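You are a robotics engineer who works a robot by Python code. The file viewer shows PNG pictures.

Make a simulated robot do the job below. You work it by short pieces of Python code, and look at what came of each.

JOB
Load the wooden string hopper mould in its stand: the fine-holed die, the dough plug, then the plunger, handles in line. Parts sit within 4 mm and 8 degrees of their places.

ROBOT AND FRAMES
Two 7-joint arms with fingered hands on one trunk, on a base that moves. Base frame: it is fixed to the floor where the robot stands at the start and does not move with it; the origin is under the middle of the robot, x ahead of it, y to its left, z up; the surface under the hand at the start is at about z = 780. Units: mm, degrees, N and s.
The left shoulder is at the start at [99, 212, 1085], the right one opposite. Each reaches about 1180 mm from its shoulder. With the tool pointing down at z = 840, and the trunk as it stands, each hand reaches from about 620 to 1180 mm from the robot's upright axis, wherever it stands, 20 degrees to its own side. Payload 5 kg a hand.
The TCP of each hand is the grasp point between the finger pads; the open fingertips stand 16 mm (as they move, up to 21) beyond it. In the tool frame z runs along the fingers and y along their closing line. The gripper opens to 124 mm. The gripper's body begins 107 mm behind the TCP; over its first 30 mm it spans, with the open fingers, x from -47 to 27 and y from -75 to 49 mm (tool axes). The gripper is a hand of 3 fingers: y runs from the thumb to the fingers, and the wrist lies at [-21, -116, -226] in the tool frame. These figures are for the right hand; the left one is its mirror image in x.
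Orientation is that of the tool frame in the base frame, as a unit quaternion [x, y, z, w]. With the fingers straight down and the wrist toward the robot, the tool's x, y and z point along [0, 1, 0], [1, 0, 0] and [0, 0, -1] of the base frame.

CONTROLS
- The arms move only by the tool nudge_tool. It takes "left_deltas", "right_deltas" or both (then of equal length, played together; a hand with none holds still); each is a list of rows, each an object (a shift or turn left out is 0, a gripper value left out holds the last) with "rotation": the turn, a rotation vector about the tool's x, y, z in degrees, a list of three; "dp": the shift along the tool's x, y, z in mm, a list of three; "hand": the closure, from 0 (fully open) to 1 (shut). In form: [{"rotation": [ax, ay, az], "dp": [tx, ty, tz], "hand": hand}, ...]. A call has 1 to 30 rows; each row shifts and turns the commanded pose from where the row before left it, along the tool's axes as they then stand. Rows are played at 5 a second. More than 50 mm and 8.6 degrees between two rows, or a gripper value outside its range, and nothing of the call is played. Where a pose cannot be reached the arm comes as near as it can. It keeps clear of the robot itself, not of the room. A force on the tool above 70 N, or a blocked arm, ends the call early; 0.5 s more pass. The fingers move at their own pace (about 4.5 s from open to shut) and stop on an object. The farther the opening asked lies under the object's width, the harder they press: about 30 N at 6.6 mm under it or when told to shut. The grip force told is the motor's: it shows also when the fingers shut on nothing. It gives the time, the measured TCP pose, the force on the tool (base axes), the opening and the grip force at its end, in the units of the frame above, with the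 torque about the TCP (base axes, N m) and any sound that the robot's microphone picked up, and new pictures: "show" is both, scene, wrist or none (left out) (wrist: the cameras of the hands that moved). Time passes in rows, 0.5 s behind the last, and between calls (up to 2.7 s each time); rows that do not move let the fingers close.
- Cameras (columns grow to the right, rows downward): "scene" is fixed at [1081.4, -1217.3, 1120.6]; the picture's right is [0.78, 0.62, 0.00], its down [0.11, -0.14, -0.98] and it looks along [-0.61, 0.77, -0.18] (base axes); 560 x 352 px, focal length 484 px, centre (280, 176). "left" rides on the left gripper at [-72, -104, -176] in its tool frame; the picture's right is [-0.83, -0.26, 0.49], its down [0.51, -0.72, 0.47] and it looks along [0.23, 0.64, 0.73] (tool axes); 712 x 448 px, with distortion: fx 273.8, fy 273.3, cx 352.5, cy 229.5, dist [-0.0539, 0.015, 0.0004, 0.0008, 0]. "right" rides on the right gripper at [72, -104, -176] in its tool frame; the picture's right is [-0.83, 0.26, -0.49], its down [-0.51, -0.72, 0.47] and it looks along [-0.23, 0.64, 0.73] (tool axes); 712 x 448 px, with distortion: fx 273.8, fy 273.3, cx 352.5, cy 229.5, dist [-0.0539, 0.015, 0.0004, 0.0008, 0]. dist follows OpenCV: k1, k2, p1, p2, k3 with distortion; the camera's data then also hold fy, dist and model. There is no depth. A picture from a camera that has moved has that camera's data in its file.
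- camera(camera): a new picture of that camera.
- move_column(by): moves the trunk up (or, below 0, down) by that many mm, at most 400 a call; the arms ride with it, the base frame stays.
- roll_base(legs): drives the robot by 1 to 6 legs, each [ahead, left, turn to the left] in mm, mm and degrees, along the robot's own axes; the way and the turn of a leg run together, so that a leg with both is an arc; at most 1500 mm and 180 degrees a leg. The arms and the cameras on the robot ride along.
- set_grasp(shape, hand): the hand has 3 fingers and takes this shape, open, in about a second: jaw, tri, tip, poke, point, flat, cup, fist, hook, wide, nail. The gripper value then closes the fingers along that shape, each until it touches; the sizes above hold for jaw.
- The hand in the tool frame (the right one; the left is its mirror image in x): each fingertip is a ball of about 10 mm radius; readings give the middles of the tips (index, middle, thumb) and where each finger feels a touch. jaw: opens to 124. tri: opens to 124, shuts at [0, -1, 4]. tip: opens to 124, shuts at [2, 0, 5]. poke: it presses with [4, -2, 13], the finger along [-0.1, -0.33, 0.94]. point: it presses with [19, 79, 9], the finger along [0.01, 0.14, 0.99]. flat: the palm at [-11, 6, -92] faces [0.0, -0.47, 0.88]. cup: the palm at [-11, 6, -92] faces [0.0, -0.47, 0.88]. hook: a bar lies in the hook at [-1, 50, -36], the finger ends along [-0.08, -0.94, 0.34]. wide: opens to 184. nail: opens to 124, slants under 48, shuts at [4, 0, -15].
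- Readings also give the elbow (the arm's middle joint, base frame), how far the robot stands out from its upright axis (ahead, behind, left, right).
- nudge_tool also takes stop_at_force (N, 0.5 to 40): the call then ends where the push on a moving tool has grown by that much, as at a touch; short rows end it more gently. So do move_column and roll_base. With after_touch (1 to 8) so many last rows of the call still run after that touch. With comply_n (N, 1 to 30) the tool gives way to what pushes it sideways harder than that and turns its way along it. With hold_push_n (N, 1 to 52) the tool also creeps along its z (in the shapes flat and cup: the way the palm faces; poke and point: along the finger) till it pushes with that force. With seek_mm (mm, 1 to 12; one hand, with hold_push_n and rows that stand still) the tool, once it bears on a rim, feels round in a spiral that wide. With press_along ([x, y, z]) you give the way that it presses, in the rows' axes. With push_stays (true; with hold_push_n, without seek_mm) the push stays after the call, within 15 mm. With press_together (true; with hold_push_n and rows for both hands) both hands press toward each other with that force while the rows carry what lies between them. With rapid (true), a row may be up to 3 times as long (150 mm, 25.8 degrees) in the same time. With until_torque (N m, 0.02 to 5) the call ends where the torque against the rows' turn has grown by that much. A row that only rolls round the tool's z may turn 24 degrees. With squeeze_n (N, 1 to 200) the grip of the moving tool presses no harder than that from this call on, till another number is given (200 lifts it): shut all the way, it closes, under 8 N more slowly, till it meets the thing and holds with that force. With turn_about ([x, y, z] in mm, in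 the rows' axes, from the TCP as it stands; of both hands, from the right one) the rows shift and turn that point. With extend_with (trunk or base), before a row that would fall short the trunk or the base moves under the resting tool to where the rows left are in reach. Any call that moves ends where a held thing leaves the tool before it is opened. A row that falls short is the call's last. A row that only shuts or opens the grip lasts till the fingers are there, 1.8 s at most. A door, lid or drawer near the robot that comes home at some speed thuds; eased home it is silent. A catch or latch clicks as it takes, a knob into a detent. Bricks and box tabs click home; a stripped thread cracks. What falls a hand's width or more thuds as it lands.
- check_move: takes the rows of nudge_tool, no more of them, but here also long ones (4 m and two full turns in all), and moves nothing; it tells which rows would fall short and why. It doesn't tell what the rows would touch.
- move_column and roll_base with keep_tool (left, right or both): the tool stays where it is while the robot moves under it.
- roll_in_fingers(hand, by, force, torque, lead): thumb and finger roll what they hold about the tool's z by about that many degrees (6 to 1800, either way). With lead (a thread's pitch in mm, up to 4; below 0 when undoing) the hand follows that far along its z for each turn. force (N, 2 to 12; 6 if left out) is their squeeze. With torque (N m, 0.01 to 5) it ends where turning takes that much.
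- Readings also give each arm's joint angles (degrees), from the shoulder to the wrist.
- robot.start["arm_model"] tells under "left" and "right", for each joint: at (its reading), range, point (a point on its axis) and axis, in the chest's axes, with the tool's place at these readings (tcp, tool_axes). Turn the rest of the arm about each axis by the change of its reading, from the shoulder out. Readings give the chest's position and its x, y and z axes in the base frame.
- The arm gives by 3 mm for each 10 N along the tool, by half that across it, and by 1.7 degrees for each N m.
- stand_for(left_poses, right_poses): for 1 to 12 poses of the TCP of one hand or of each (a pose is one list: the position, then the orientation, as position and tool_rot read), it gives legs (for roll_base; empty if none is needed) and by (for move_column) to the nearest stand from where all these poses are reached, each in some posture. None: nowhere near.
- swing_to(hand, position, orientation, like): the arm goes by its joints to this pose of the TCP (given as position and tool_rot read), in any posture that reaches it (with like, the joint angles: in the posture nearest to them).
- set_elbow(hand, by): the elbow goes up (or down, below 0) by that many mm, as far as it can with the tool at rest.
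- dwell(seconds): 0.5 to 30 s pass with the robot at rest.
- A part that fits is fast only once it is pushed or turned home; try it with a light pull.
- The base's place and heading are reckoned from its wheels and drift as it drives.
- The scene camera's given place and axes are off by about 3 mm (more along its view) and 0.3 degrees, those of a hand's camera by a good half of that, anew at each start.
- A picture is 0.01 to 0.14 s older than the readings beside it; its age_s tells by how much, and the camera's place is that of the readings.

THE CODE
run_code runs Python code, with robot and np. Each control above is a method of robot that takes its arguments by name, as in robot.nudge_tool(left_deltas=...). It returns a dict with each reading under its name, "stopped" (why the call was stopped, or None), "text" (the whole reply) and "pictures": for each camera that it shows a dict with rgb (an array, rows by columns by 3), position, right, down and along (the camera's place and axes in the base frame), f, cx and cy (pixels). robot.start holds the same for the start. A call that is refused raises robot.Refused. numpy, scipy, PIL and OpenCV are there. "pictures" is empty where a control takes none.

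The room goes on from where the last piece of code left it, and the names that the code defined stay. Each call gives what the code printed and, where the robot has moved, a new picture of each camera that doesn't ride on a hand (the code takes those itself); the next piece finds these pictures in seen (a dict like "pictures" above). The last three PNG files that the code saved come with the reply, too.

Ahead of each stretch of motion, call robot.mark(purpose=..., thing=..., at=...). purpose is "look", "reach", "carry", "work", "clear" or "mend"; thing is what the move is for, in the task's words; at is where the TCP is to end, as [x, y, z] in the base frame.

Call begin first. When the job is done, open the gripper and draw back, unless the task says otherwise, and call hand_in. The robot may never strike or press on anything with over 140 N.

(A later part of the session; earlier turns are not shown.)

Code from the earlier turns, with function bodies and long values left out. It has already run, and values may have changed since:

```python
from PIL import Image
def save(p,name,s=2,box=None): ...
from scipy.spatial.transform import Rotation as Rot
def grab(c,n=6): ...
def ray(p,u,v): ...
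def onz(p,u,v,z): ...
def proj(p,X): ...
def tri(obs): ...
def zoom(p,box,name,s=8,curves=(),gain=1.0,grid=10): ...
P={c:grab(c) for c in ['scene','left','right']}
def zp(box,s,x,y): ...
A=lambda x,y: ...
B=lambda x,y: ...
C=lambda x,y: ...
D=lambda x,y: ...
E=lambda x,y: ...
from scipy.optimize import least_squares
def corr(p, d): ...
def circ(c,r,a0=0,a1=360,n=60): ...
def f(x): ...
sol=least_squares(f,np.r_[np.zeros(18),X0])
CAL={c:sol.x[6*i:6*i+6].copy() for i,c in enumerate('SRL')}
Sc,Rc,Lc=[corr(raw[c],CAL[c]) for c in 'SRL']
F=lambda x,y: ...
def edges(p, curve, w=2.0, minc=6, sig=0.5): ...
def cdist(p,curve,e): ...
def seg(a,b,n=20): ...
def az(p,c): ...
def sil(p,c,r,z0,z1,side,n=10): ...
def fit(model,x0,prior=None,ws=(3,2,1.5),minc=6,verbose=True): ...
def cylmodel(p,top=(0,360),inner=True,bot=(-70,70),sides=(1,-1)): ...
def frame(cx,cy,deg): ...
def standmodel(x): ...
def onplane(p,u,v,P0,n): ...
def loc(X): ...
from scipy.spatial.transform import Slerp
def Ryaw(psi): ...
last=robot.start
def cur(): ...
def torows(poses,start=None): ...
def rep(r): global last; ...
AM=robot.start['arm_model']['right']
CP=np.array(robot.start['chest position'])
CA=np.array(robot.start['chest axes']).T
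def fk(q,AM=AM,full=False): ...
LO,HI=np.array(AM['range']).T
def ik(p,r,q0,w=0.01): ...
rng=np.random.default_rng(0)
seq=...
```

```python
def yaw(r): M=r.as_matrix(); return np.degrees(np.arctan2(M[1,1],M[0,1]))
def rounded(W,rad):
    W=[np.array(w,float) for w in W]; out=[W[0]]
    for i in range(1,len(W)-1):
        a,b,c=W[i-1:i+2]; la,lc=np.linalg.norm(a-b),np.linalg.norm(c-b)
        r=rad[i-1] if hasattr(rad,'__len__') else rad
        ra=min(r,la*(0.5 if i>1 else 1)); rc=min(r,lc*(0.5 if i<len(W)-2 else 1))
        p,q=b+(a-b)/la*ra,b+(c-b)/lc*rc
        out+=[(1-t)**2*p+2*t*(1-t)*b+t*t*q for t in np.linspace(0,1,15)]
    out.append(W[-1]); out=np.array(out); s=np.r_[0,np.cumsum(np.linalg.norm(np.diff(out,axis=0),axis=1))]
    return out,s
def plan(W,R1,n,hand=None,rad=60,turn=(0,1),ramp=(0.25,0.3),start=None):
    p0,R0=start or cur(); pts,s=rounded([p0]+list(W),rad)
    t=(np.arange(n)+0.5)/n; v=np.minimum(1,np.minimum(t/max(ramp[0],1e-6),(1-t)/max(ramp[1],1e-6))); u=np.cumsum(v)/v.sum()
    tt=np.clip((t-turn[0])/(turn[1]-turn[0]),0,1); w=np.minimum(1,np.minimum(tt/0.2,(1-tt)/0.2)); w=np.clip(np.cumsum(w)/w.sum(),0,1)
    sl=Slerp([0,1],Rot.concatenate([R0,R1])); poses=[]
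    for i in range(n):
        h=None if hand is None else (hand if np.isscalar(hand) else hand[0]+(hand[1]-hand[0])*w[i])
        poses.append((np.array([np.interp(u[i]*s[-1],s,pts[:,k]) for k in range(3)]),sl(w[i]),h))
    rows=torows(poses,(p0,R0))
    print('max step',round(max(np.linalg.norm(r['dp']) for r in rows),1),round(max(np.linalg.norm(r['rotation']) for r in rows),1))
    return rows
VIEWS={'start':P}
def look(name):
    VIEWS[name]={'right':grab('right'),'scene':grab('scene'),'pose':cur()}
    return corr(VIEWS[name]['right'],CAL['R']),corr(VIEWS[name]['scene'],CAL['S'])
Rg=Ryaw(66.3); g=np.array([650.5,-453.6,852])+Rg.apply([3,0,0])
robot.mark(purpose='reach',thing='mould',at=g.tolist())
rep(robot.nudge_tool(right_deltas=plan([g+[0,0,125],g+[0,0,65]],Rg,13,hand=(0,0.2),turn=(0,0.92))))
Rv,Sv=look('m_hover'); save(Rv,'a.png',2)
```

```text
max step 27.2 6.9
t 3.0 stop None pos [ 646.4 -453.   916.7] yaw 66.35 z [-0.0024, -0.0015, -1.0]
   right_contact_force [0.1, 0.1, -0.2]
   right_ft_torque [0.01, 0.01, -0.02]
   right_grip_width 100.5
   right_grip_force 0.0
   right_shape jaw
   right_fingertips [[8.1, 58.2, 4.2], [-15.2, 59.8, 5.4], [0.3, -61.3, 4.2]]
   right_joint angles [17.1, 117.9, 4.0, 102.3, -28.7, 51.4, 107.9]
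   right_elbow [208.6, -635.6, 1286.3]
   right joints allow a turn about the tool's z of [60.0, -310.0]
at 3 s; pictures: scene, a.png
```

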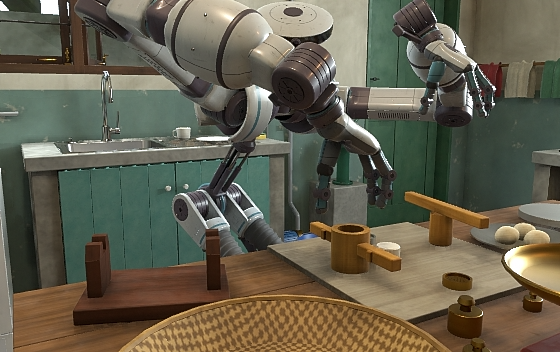

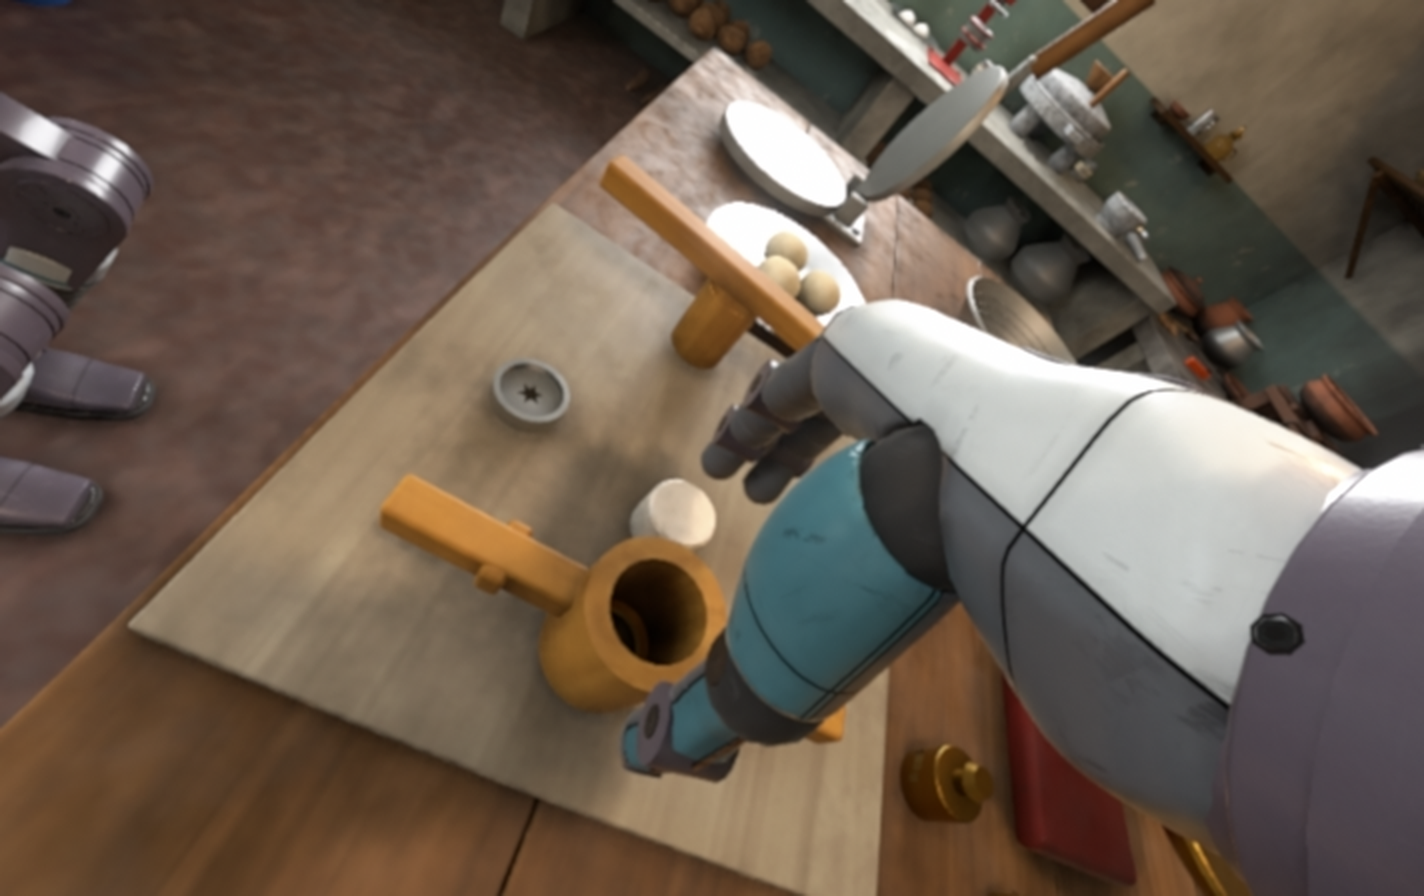

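```python
def mm(x):
    cx,cy,zt,r,ri,th,hw,hl,dz=x; T=frame(cx,cy,th); o=[]; a=az(Rv,x); zh=zt-dz
    o+=[(Rv,circ([cx,cy,zt],ri)),(Rv,circ([cx,cy,zt],r,20,130,30)),(Rv,circ([cx,cy,zt],r,180,260,30))]
    o+=[(Rv,seg(T(-hl+4,-hw,zh),T(-82,-hw,zh))),(Rv,seg(T(-62,-hw,zh),T(-42,-hw,zh),10)),(Rv,seg(T(-hl+4,hw,zh),T(-82,hw,zh))),(Rv,seg(T(-62,hw,zh),T(-42,hw,zh),10)),(Rv,seg(T(-hl,hw-3,zh),T(-hl,-hw+3,zh),10))]
    o+=[(Rc,circ([cx,cy,zt],ri)),(Rc,circ([cx,cy,zt],r))]
    for sg in (-1,1):
        o+=[(Rc,seg(T(sg*(hl-4),-hw,zh),T(sg*82,-hw,zh))),(Rc,seg(T(sg*(hl-4),hw,zh),T(sg*82,hw,zh)))]
    return o
x0=np.array([650.5,-453.6,866,36,24.5,-23.7,10.5,126,19])
xm=fit(mm,x0)
zoom(Rv,(180,220,380,370),'a.png',8,gain=1.5,curves=[c for p,c in mm(xm) if p is Rv]+[circ([xm[0],xm[1],797],20),circ([692,-379,821],23),circ([xm[0],xm[1],791],36,160,290)])
```

```text
fit [ 655.34 -450.6   859.98   37.28   25.25  -24.09   11.09  132.55   21.73] rms px 0.62 [60, 26, 30, 20, 10, 20, 2, 10, 52, 54, 19, 19, 20, 19]
at 3 s; pictures: a.png
```

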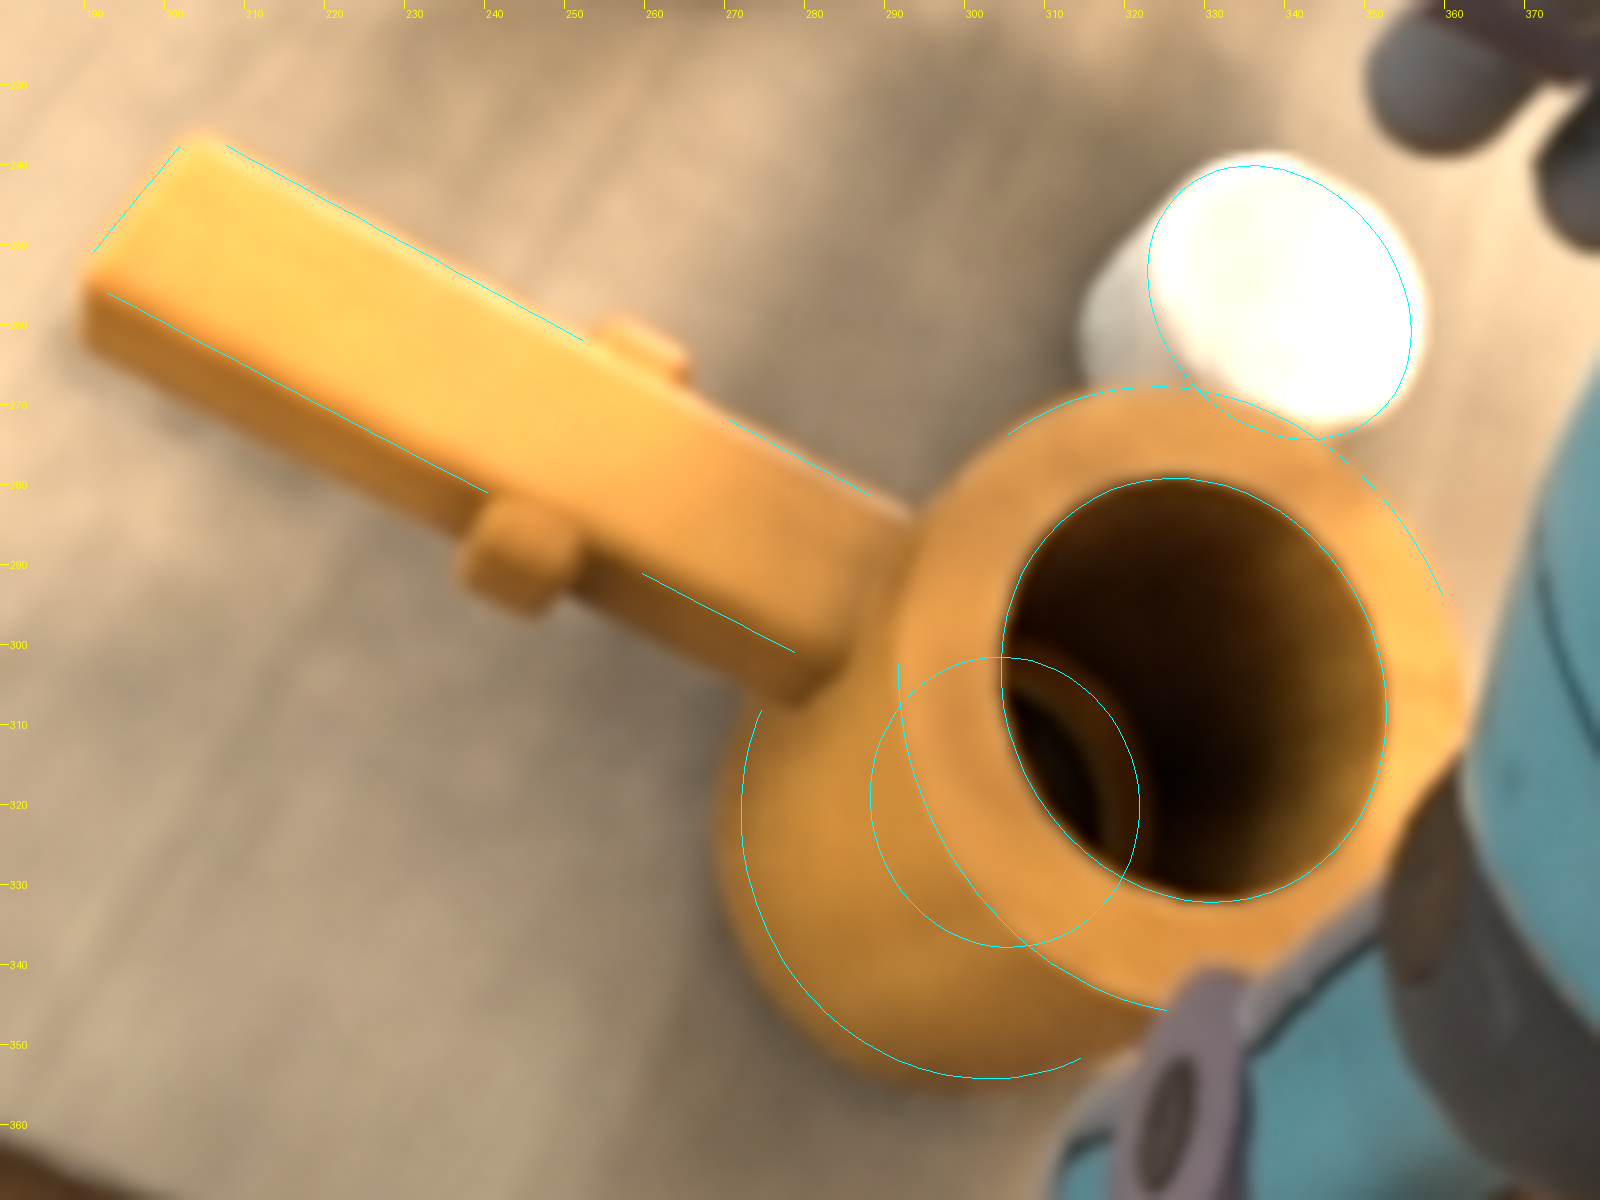

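```python
def mv(x): return [(p,c) for p,c in mm(x) if p is Rv]+[(Rv,circ([x[0],x[1],x[2]-75],x[3],175,275,30))]
x0=np.array([652,-452.6,866,36,24.5,-23.7,10.5,126,19])
xv=fit(mv,x0,prior=lambda x:[(x[2]-866)/0.1,(x[8]-19)/0.5],ws=(4,3,2,1.5))
xv2=fit(mv,xv,prior=lambda x:[(x[3]-36.1)/0.01,(x[8]-19)/0.5],ws=(2,1.5))
v=VIEWS['m_hover']; p,r=v['pose']
for nm,pic,(p,r) in [('start',P['right'],(np.array(robot.start['right_position']),Rot.from_quat(robot.start['right_tool_rot']))),('hover',v['right'],v['pose'])]:
    print(nm,r.inv().apply(pic['position']-p),r.inv().apply(pic['right']).round(4).tolist(),r.inv().apply(pic['along']).round(4).tolist())
print(last['chest position'],last['robot x, y, heading'],last['left_position'])
zoom(Rv,(230,60,430,230),'a.png',7,gain=1.3,curves=[[X] for X in sol.x[18:].reshape(-1,3)])
zoom(Rv,(40,220,240,350),'b.png',7,gain=1.3,curves=[[X] for X in sol.x[18:].reshape(-1,3)])
tips=v['pose'][0]+v['pose'][1].apply(last['right_fingertips'])
zoom(Sv,(295,140,415,240),'c.png',10,gain=1.5,curves=[[t] for t in tips])
```

```text
fit [ 652.43 -452.11  866.     36.37   24.64  -23.28   10.57  128.37   17.66] rms px 0.26 [60, 26, 30, 20, 10, 20, 10, 10, 30]
fit [ 651.77 -452.49  867.32   36.1    24.5   -23.3    10.52  127.64   17.64] rms px 0.27 [60, 26, 30, 20, 10, 20, 10, 10, 30]
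start [  71.8 -105.3 -176.3] [-0.8306, 0.261, -0.4918] [-0.2314, 0.6416, 0.7313]
hover [  71.64 -103.19 -177.35] [-0.8299, 0.2618, -0.4927] [-0.2327, 0.6404, 0.732]
[83.7, 0.1, 1097.0] [0.7, -1.1, -0.1] [682.2, -27.7, 1071.2]
at 3 s; pictures: a.png, b.png, c.png
```

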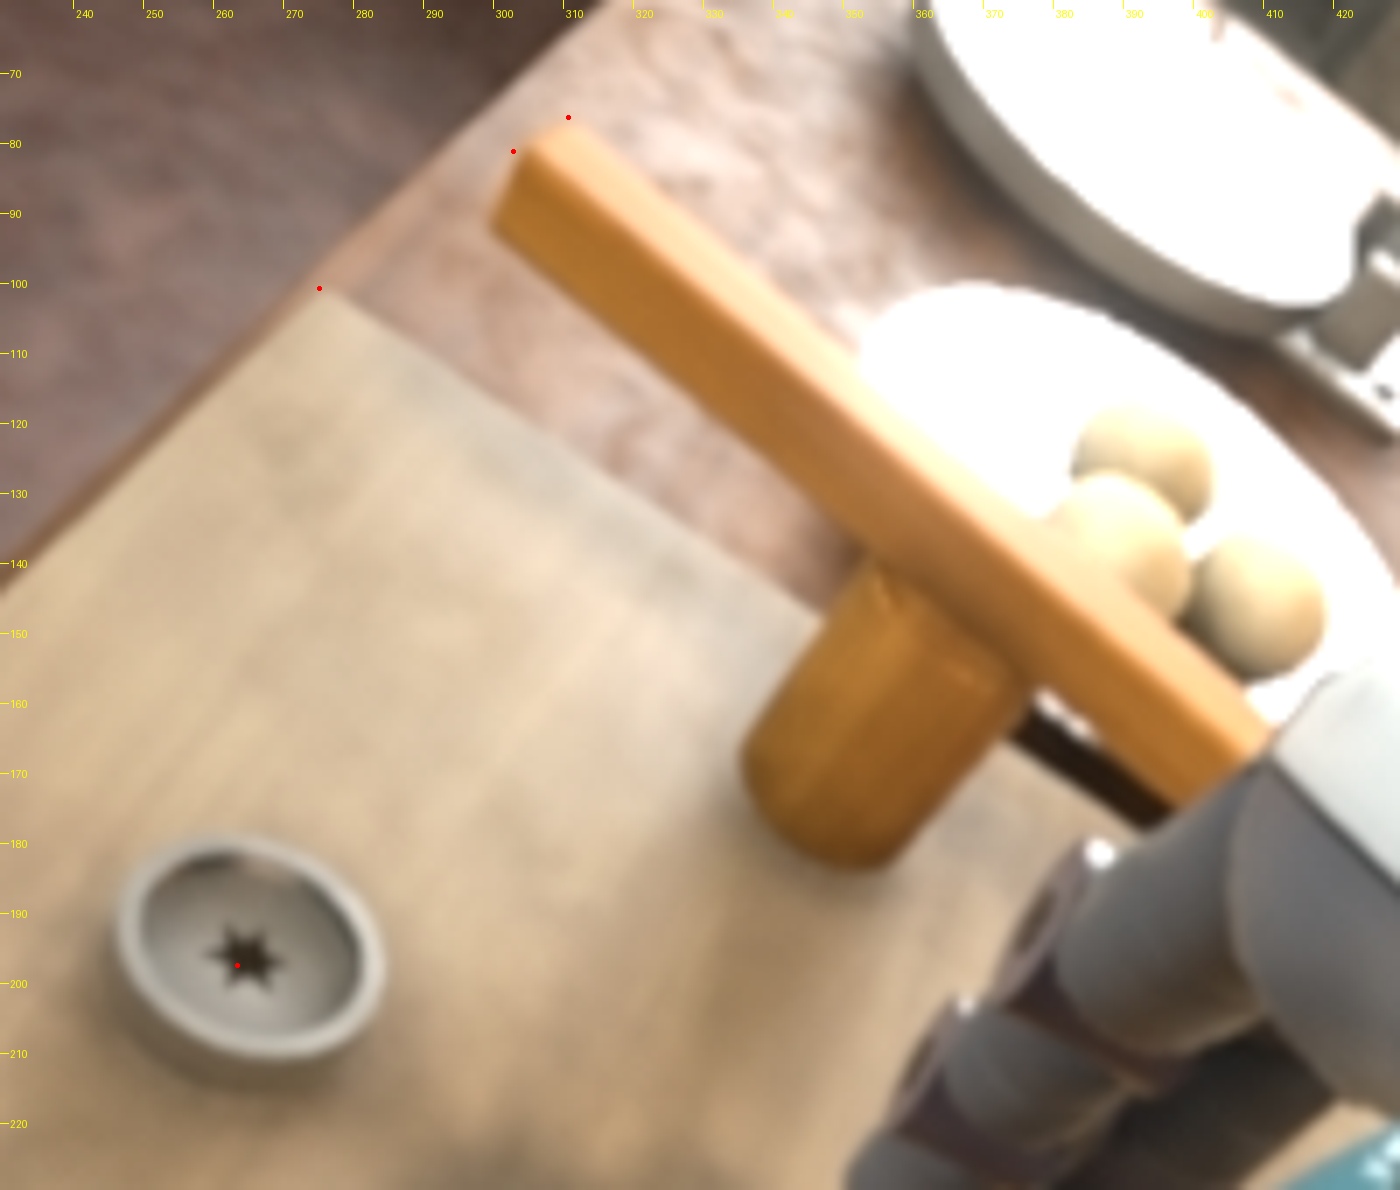

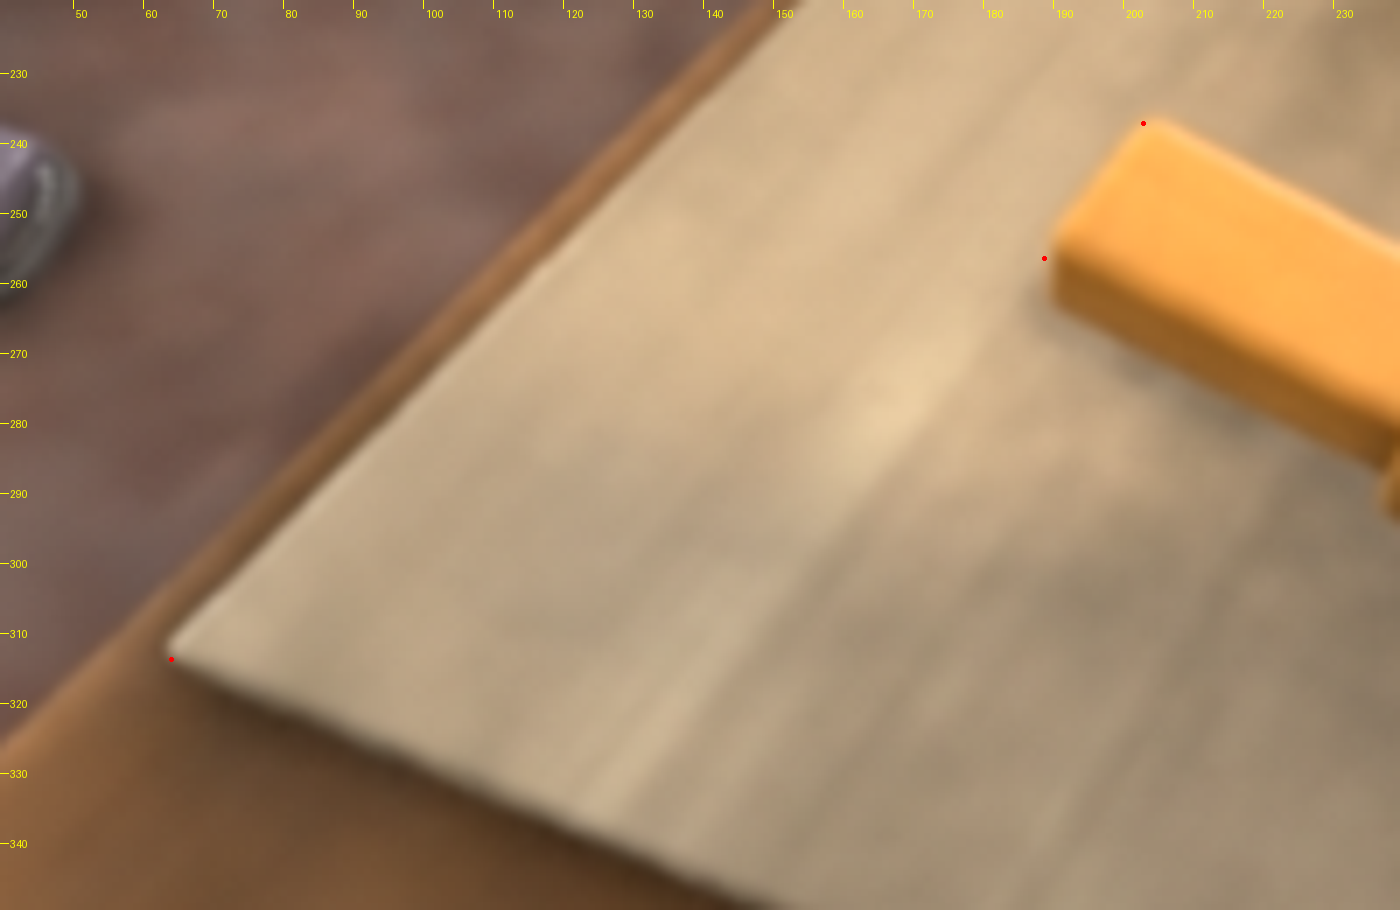

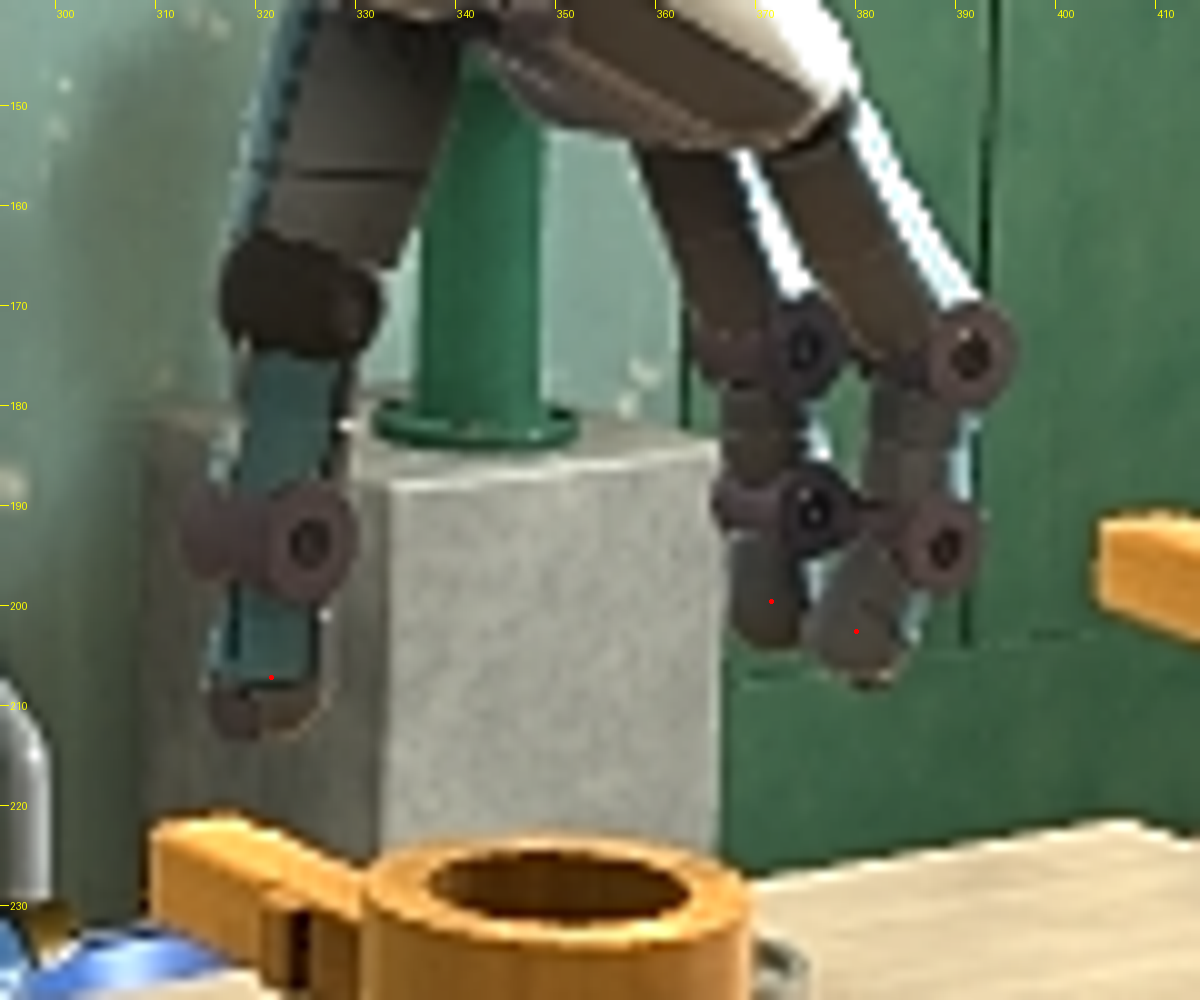

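```python
for i in range(4):
    r=robot.camera(camera='right'); pic=r['pictures']['right']; print(pic['position'],pic['right'].tolist(),pic['along'].tolist())
print(r.keys(), r['text'])
print(last['text'])
print(P['left']['position']-np.array(robot.start['left_position']))
```

```text
[ 539.8 -518.5 1094.4] [0.8664, -0.0924, 0.4908] [0.4683, 0.4921, -0.7339]
[ 539.8 -518.5 1094.4] [0.8664, -0.0924, 0.4908] [0.4683, 0.4921, -0.7339]
[ 539.8 -518.5 1094.4] [0.8664, -0.0924, 0.4908] [0.4683, 0.4921, -0.7339]
[ 539.8 -518.5 1094.4] [0.8664, -0.0924, 0.4908] [0.4683, 0.4921, -0.7339]
dict_keys(['stopped', 'text', 'taken', 'pictures']) taken
t: 3.0
left_position: [682.2, -27.7, 1071.2]
left_tool_rot: [0.707, 0.708, 0.0, 0.0]
left_contact_force: [-0.5, 0.3, 0.0]
left_ft_torque: [-0.01, -0.01, -0.01]
left_grip_width: 123.7
left_grip_force: 0.0
left_shape: jaw
left_fingertips: [[-9.2, 71.3, 3.9], [15.9, 72.8, 5.3], [0.2, -71.8, 2.1]]
left_joint angles: [122.1, 23.4, -57.1, 114.8, 58.8, -115.2, 73.1]
left_elbow: [552.0, 372.5, 1076.6]
right_position: [646.4, -453.0, 916.7]
right_tool_rot: [0.205, 0.979, -0.001, -0.001]
right_contact_force: [0.1, 0.1, -0.2]
right_ft_torque: [0.01, 0.01, -0.02]
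right_grip_width: 100.5
right_grip_force: 0.0
right_shape: jaw
right_fingertips: [[8.1, 58.2, 4.2], [-15.2, 59.8, 5.4], [0.3, -61.3, 4.2]]
right_joint angles: [17.1, 117.9, 4.0, 102.3, -28.7, 51.4, 107.9]
right_elbow: [208.6, -635.6, 1286.3]
right joints allow a turn about the tool's z of: [60.0, -310.0]
trunk travel left (down, up): [-274.0, 290.0]
robot x, y, heading: [0.7, -1.1, -0.1]
stands out: [777.0, 297.0, 461.0, 723.0]
chest position: [83.7, 0.1, 1097.0]
chest axes: [[0.8067, 0.0001, -0.5909], [0.0, 1.0, 0.0001], [0.5909, -0.0001, 0.8067]]
[-106.6  -73.5  175.8]
at 3 s; pictures: none, as the robot has not moved
```

```python
CMD=(g+[0,0,65],Rg)
Rg=Ryaw(66.5); g=np.array([651.3,-453.0,853])+Rg.apply([3,0,0])
robot.mark(purpose='reach',thing='mould',at=g.tolist())
rows=plan([g],Rg,6,hand=(0.2,0.25),start=CMD)+[{'hand':1.0},{'hand':1.0}]
rep(robot.nudge_tool(right_deltas=rows,squeeze_n=20)); CMD=(g,Rg); print(g)
Rv,Sv=look('m_grip'); save(Rv,'a.png',2); zoom(Sv,(295,190,415,290),'c.png',10,gain=1.5)
```

```text
max step 14.4 0.0
t 8.0 stop None pos [ 647.2 -452.4  854.5] yaw 66.35 z [-0.0008, -0.0039, -1.0]
   left_mean force [0.22, 0.06, -0.11]
   right_contact_force [0.3, -0.4, -0.1]
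   right_mean force [0.64, 0.28, 0.39]
   right_ft_torque [-0.03, -0.02, 0.02]
   right_grip_width 18.4
   right_grip_force 13.9
   right_shape jaw
   right_fingertips [[8.5, 14.2, 3.7], [-14.9, 15.8, 5.7], [0.4, -24.7, 2.4]]
   right_touch [[8.7, 7.2, 3.9], [-17.8, 9.1, 4.6], [-1.3, -16.2, 3.9]]
   right_joint angles [10.3, 115.5, 5.9, 102.8, -31.1, 46.7, 106.1]
   right_elbow [223.8, -640.1, 1259.0]
   right joints allow a turn about the tool's z of [60.0, -310.0]
[ 648.55 -451.8   853.  ]
at 8 s; pictures: scene, a.png, c.png
```

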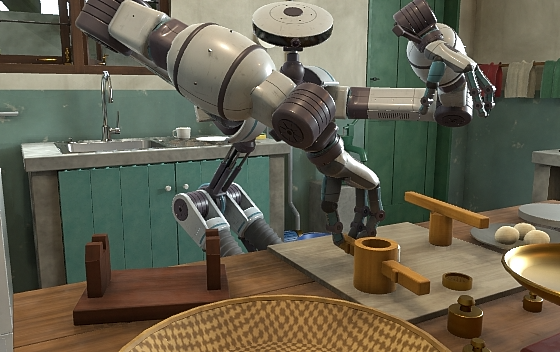

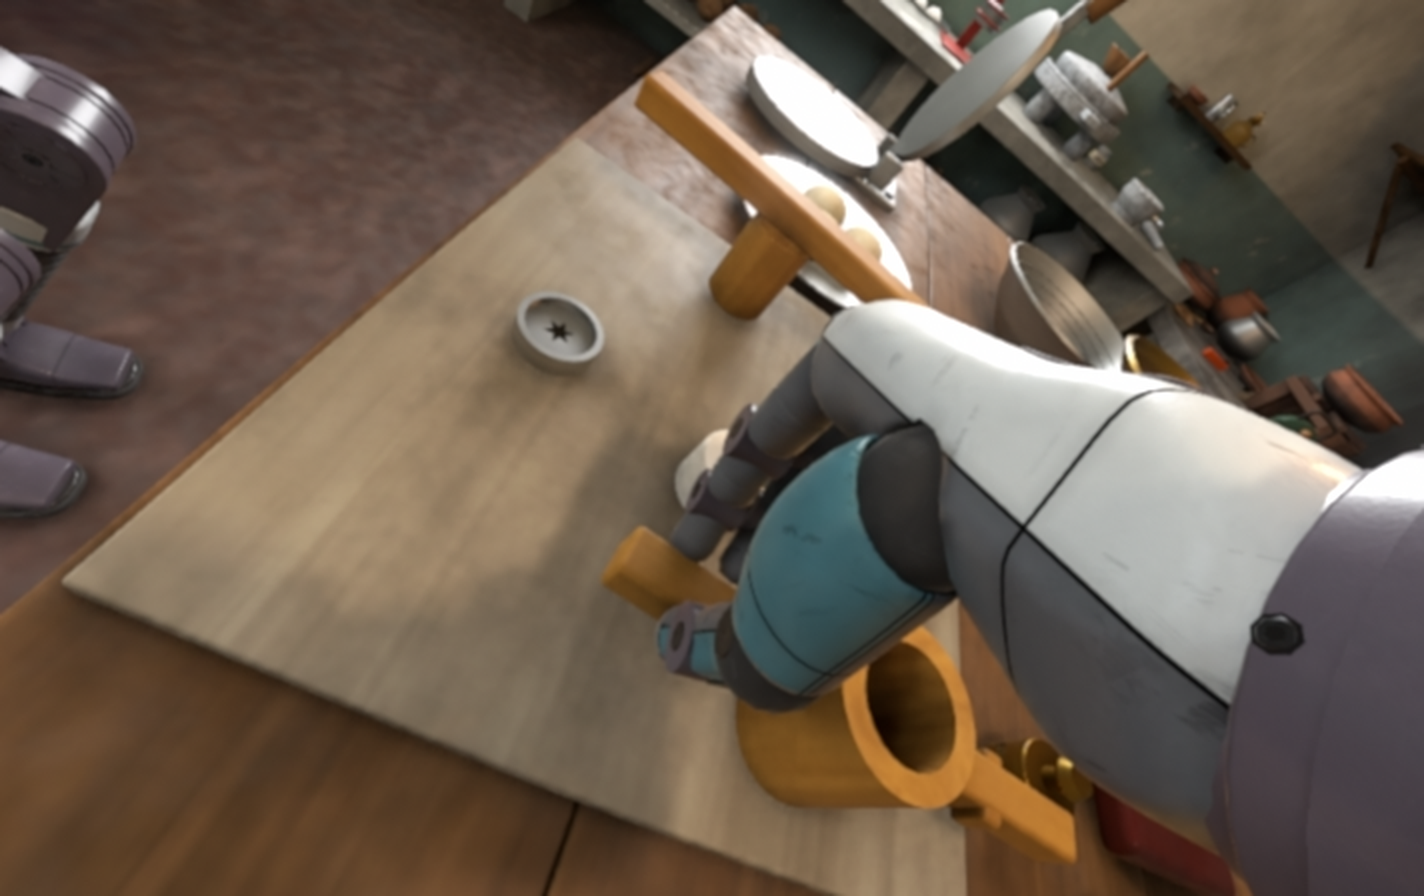

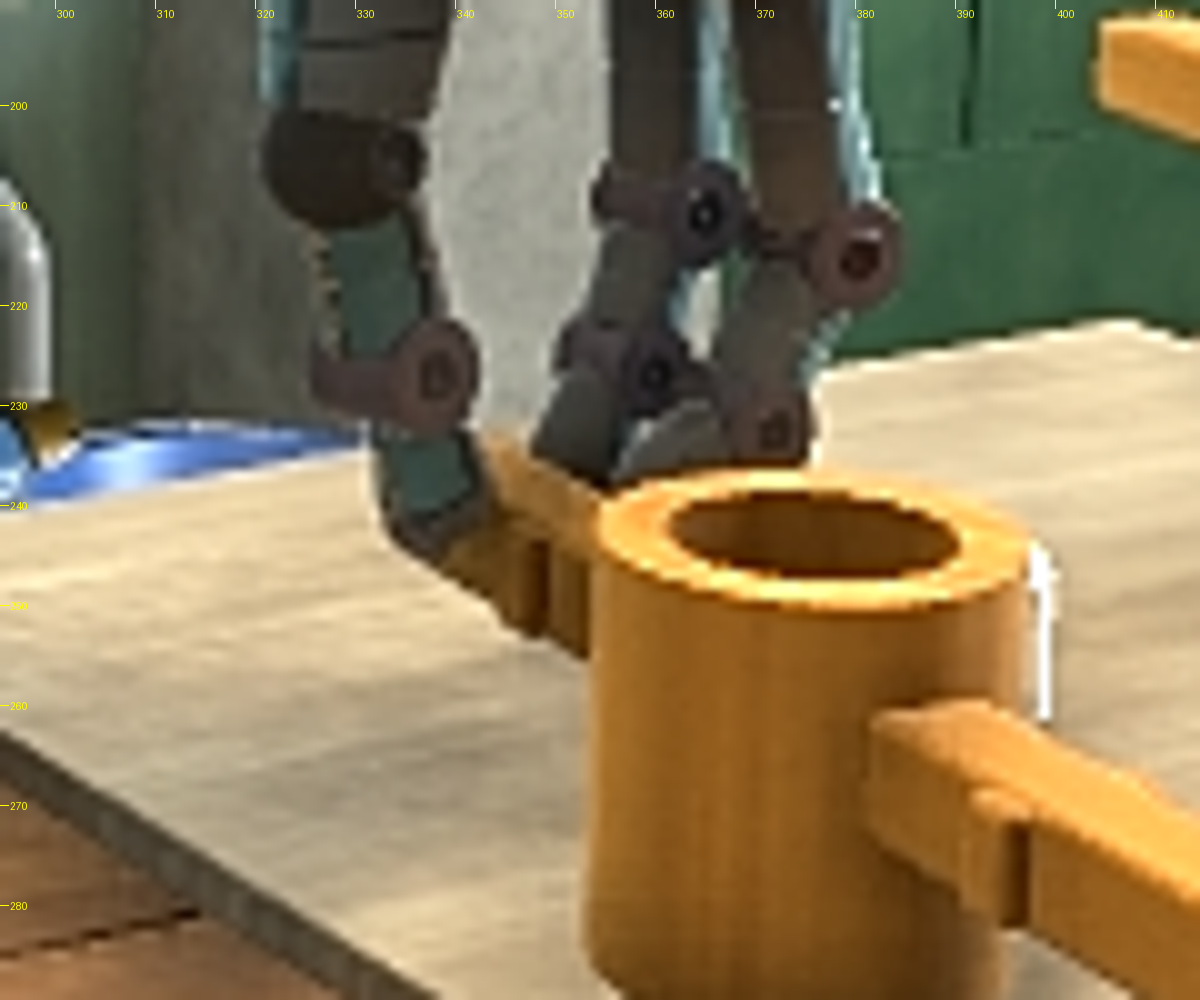

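```python
x0=np.array([725,-495,866,36,24.5]); 
c=onz(Sv,375.5,242.5,866); x0[:2]=c[:2]
m=cylmodel(Sv,sides=(-1,)); xa=fit(m,x0)
p,r=cur(); print('in tool',r.inv().apply(xa[:3]-p))
def m2(x): return [(Rv,circ([x[0],x[1],866],x[2]))]
xb=fit(m2,[xa[0],xa[1],24.5],ws=(5,3,2)); print('in tool',r.inv().apply([xb[0],xb[1],866]-p))
print('handle corners',[r.inv().apply(onz(Rv,u/2,v/2,848)-p) for u,v in [(641,525),(609,563),(1074,818),(1075,862)]])
d=np.abs(Sv['rgb']-Sc['rgb']).max(2); Image.fromarray(np.clip(d*5,0,255).astype(np.uint8)).resize((1120,704)).save('b.png')
zoom(Sv,(310,200,510,350),'a.png',7,gain=1.3,curves=[c for _,c in m(xa)])
tips=p+r.apply(last['right_fingertips'])
zoom(Rv,(280,200,440,360),'c.png',7,gain=1.8,curves=[[t] for t in tips]+[[t] for t in p+r.apply(last['right_touch'])])
print(last['text'])
```

```text
fit [ 727.97 -503.7   866.25   36.06   24.43] rms px 0.29 [53, 60, 25, 10]
in tool [-94.57 -14.63 -11.61]
fit [ 729.88 -503.08   24.7 ] rms px 0.39 [56]
in tool [-96.07 -13.3  -11.37]
handle corners [array([30.88,  8.92,  6.44]), array([ 36.4 , -11.85,   6.52]), array([-224.63,  -17.33,    6.75]), array([-220.88,  -36.54,    6.82])]
t: 8.0
left_position: [682.2, -27.5, 1071.2]
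left_tool_rot: [0.707, 0.708, 0.0, 0.0]
left_contact_force: [-0.6, -0.2, 0.2]
left_mean force: [0.22, 0.06, -0.11]
left_ft_torque: [-0.03, -0.02, 0.0]
left_grip_width: 123.7
left_grip_force: 0.0
left_shape: jaw
left_fingertips: [[-9.2, 71.3, 3.9], [15.9, 72.8, 5.3], [0.2, -71.8, 2.1]]
left_joint angles: [122.0, 23.4, -57.1, 114.8, 58.8, -115.1, 73.1]
left_elbow: [552.0, 372.5, 1076.6]
right_position: [647.2, -452.4, 854.5]
right_tool_rot: [0.205, 0.979, -0.002, 0.0]
right_contact_force: [0.3, -0.4, -0.1]
right_mean force: [0.64, 0.28, 0.39]
right_ft_torque: [-0.03, -0.02, 0.02]
right_grip_width: 18.4
right_grip_force: 13.9
right_shape: jaw
right_fingertips: [[8.5, 14.2, 3.7], [-14.9, 15.8, 5.7], [0.4, -24.7, 2.4]]
right_touch: [[8.7, 7.2, 3.9], [-17.8, 9.1, 4.6], [-1.3, -16.2, 3.9]]
right_joint angles: [10.3, 115.5, 5.9, 102.8, -31.1, 46.7, 106.1]
right_elbow: [223.8, -640.1, 1259.0]
right joints allow a turn about the tool's z of: [60.0, -310.0]
trunk travel left (down, up): [-274.0, 290.0]
robot x, y, heading: [0.7, -1.1, -0.1]
stands out: [777.0, 297.0, 462.0, 729.0]
chest position: [83.7, 0.3, 1097.2]
chest axes: [[0.8068, 0.0, -0.5908], [0.0, 1.0, 0.0], [0.5908, 0.0, 0.8068]]
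at 8 s; pictures: b.png, a.png, c.png
```

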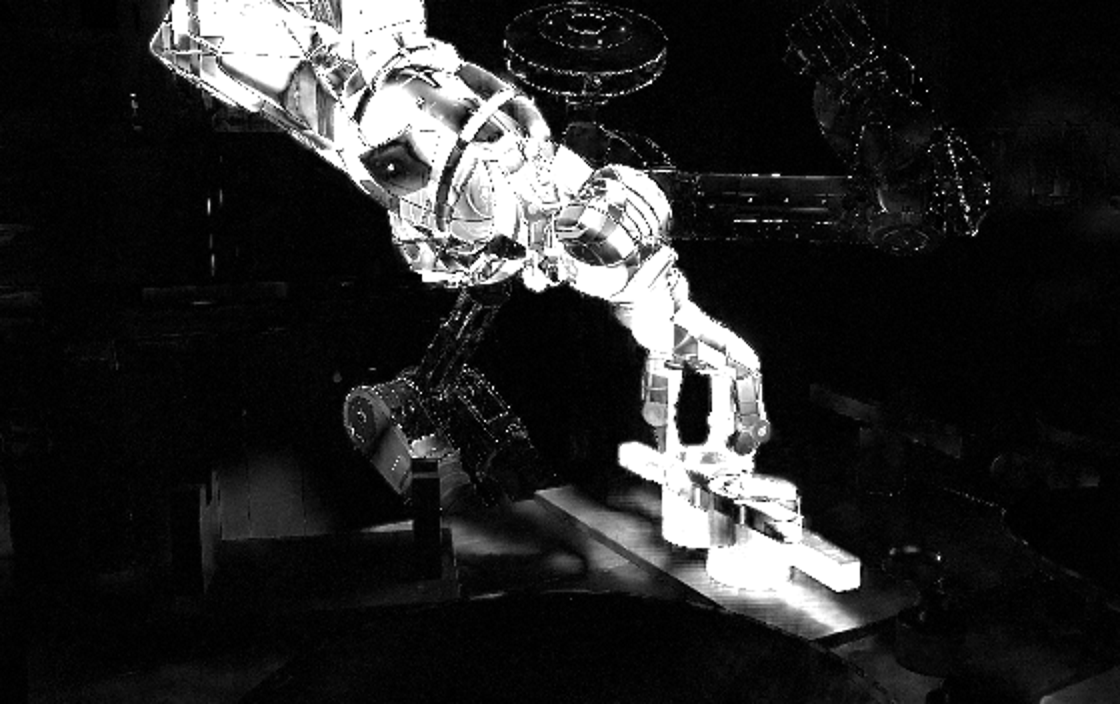

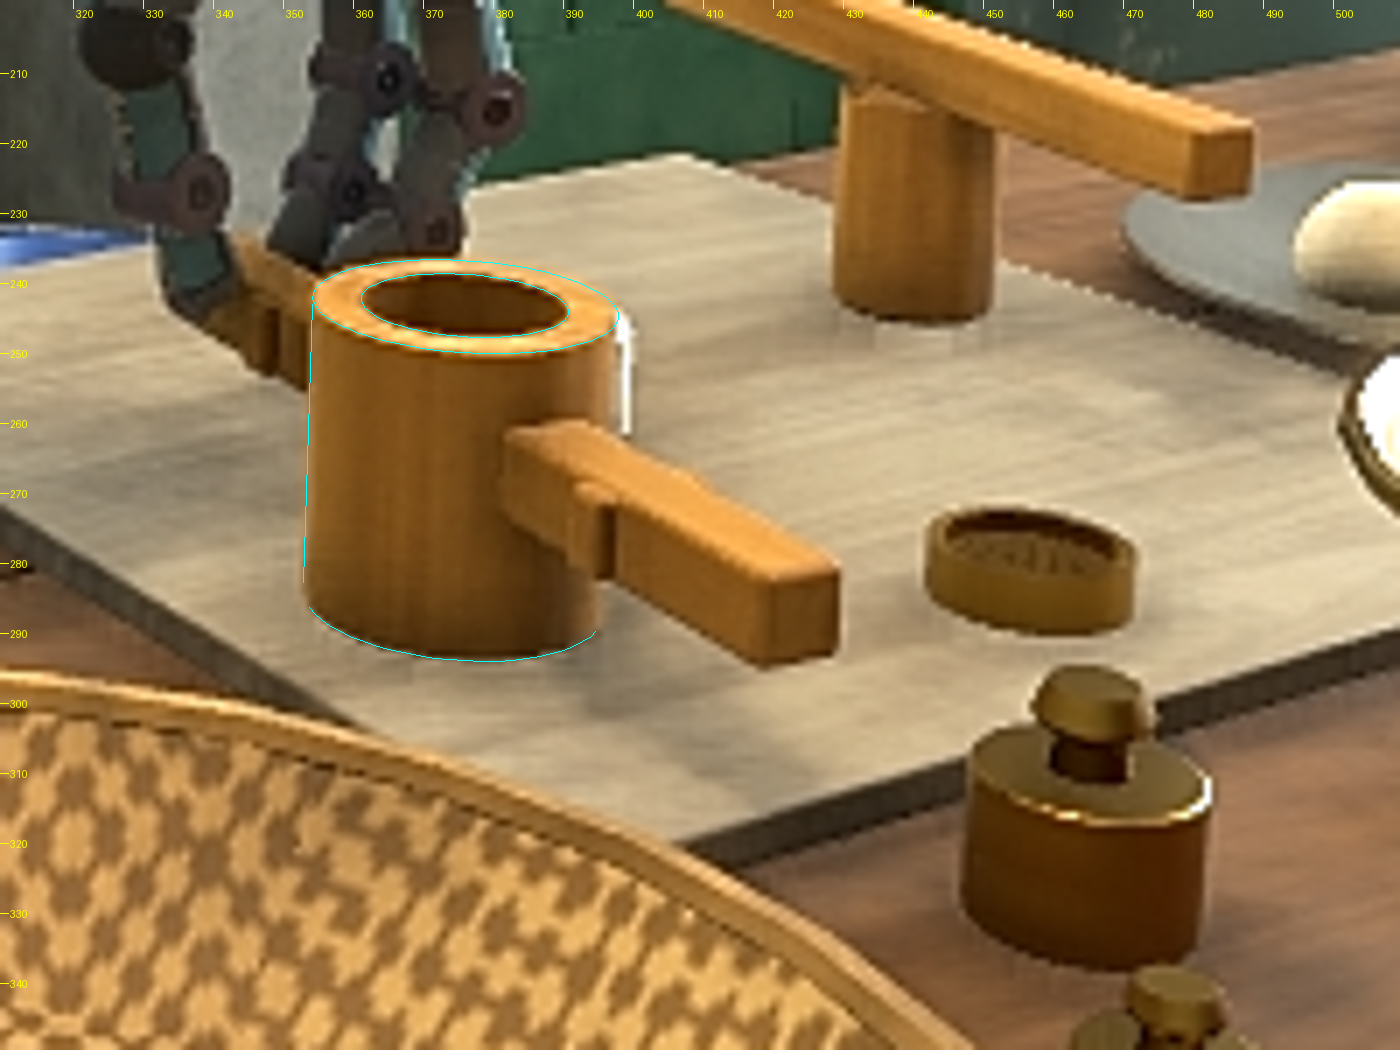

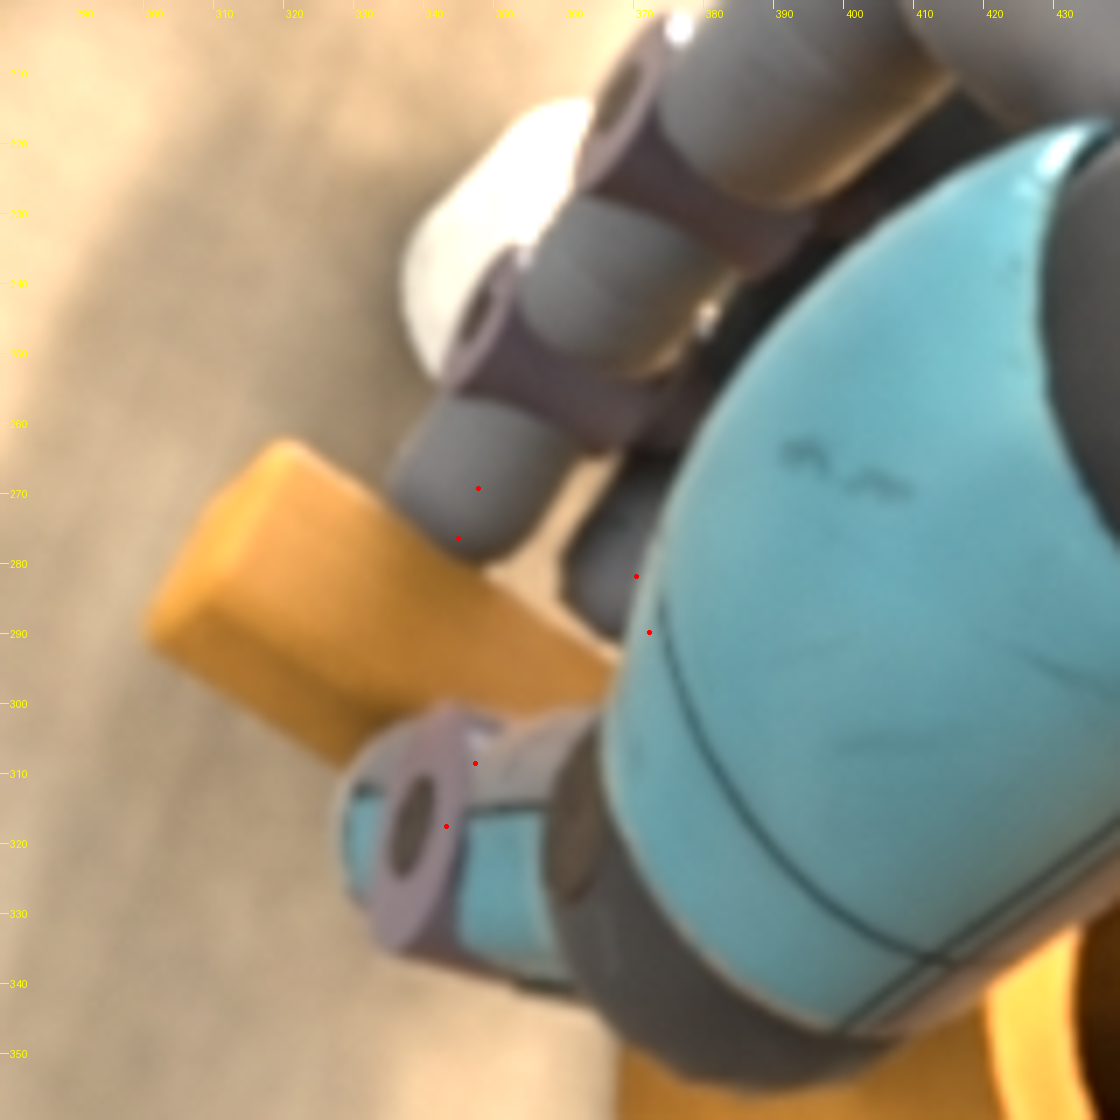

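```python
def m3(x):
    T=frame(x[0],x[1],x[2]); hw=10.5; zh=848.5
    return [(Rv,circ([x[0],x[1],866],24.6)),(Rv,seg(T(-122,-hw,zh),T(-112,-hw,zh),8)),(Rv,seg(T(82,-hw,zh),T(122,-hw,zh))),(Rv,seg(T(85,hw,zh-20),T(122,hw,zh-20)))]
xc=fit(m3,[729.8,-503,-29.3])
Rg=Ryaw(xc[2]+90); g=np.array([729.7,-503.0,852])
robot.mark(purpose='mend',thing='mould',at=g.tolist())
rows=[{'hand':0.2}]+plan([g],Rg,8,hand=0.2,start=CMD,ramp=(0.4,0.3))+[{'hand':0.33}]
rep(robot.nudge_tool(right_deltas=rows,squeeze_n=6)); CMD=(g,Rg); print(g)
Rv,Sv=look('m_grip2'); save(Rv,'a.png',2)
p,r=cur()
xb=fit(m2,[729.8,-503,24.5],ws=(4,3,2)); print('in tool',r.inv().apply([xb[0],xb[1],866]-p))
tips=p+r.apply(last['right_fingertips'])
zoom(Rv,(260,200,420,380),'c.png',6,gain=1.5,curves=[[t] for t in tips]+[c for _,c in m2(xb)])
zoom(Sv,(320,200,440,300),'b.png',10,gain=1.5,curves=[[t] for t in tips])
```

```text
fit [ 729.75 -503.43  -29.57] rms px 0.46 [54, 8, 20, 9]
max step 18.3 0.9
t 13.1 stop None pos [ 728.5 -503.9  854.2] yaw 60.68 z [0.0005, 0.0019, -1.0]
   right_contact_force [0.0, 0.0, 0.2]
   right_ft_torque [0.0, 0.01, 0.04]
   right_grip_width 83.7
   right_grip_force 0.1
   right_shape jaw
   right_fingertips [[9.8, 51.2, 5.3], [-15.7, 52.1, 5.2], [-0.1, -53.2, 4.2]]
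   right_joint angles [-3.6, 119.6, 15.4, 87.4, -23.5, 49.4, 102.3]
   right_elbow [282.4, -620.7, 1250.9]
   right joints allow a turn about the tool's z of [60.0, -310.0]
[ 729.7 -503.   852. ]
fit [ 730.27 -504.73   24.76] rms px 0.09 [37]
in tool [ -1.94   0.17 -11.8 ]
at 13 s; pictures: scene, a.png, c.png, b.png
```

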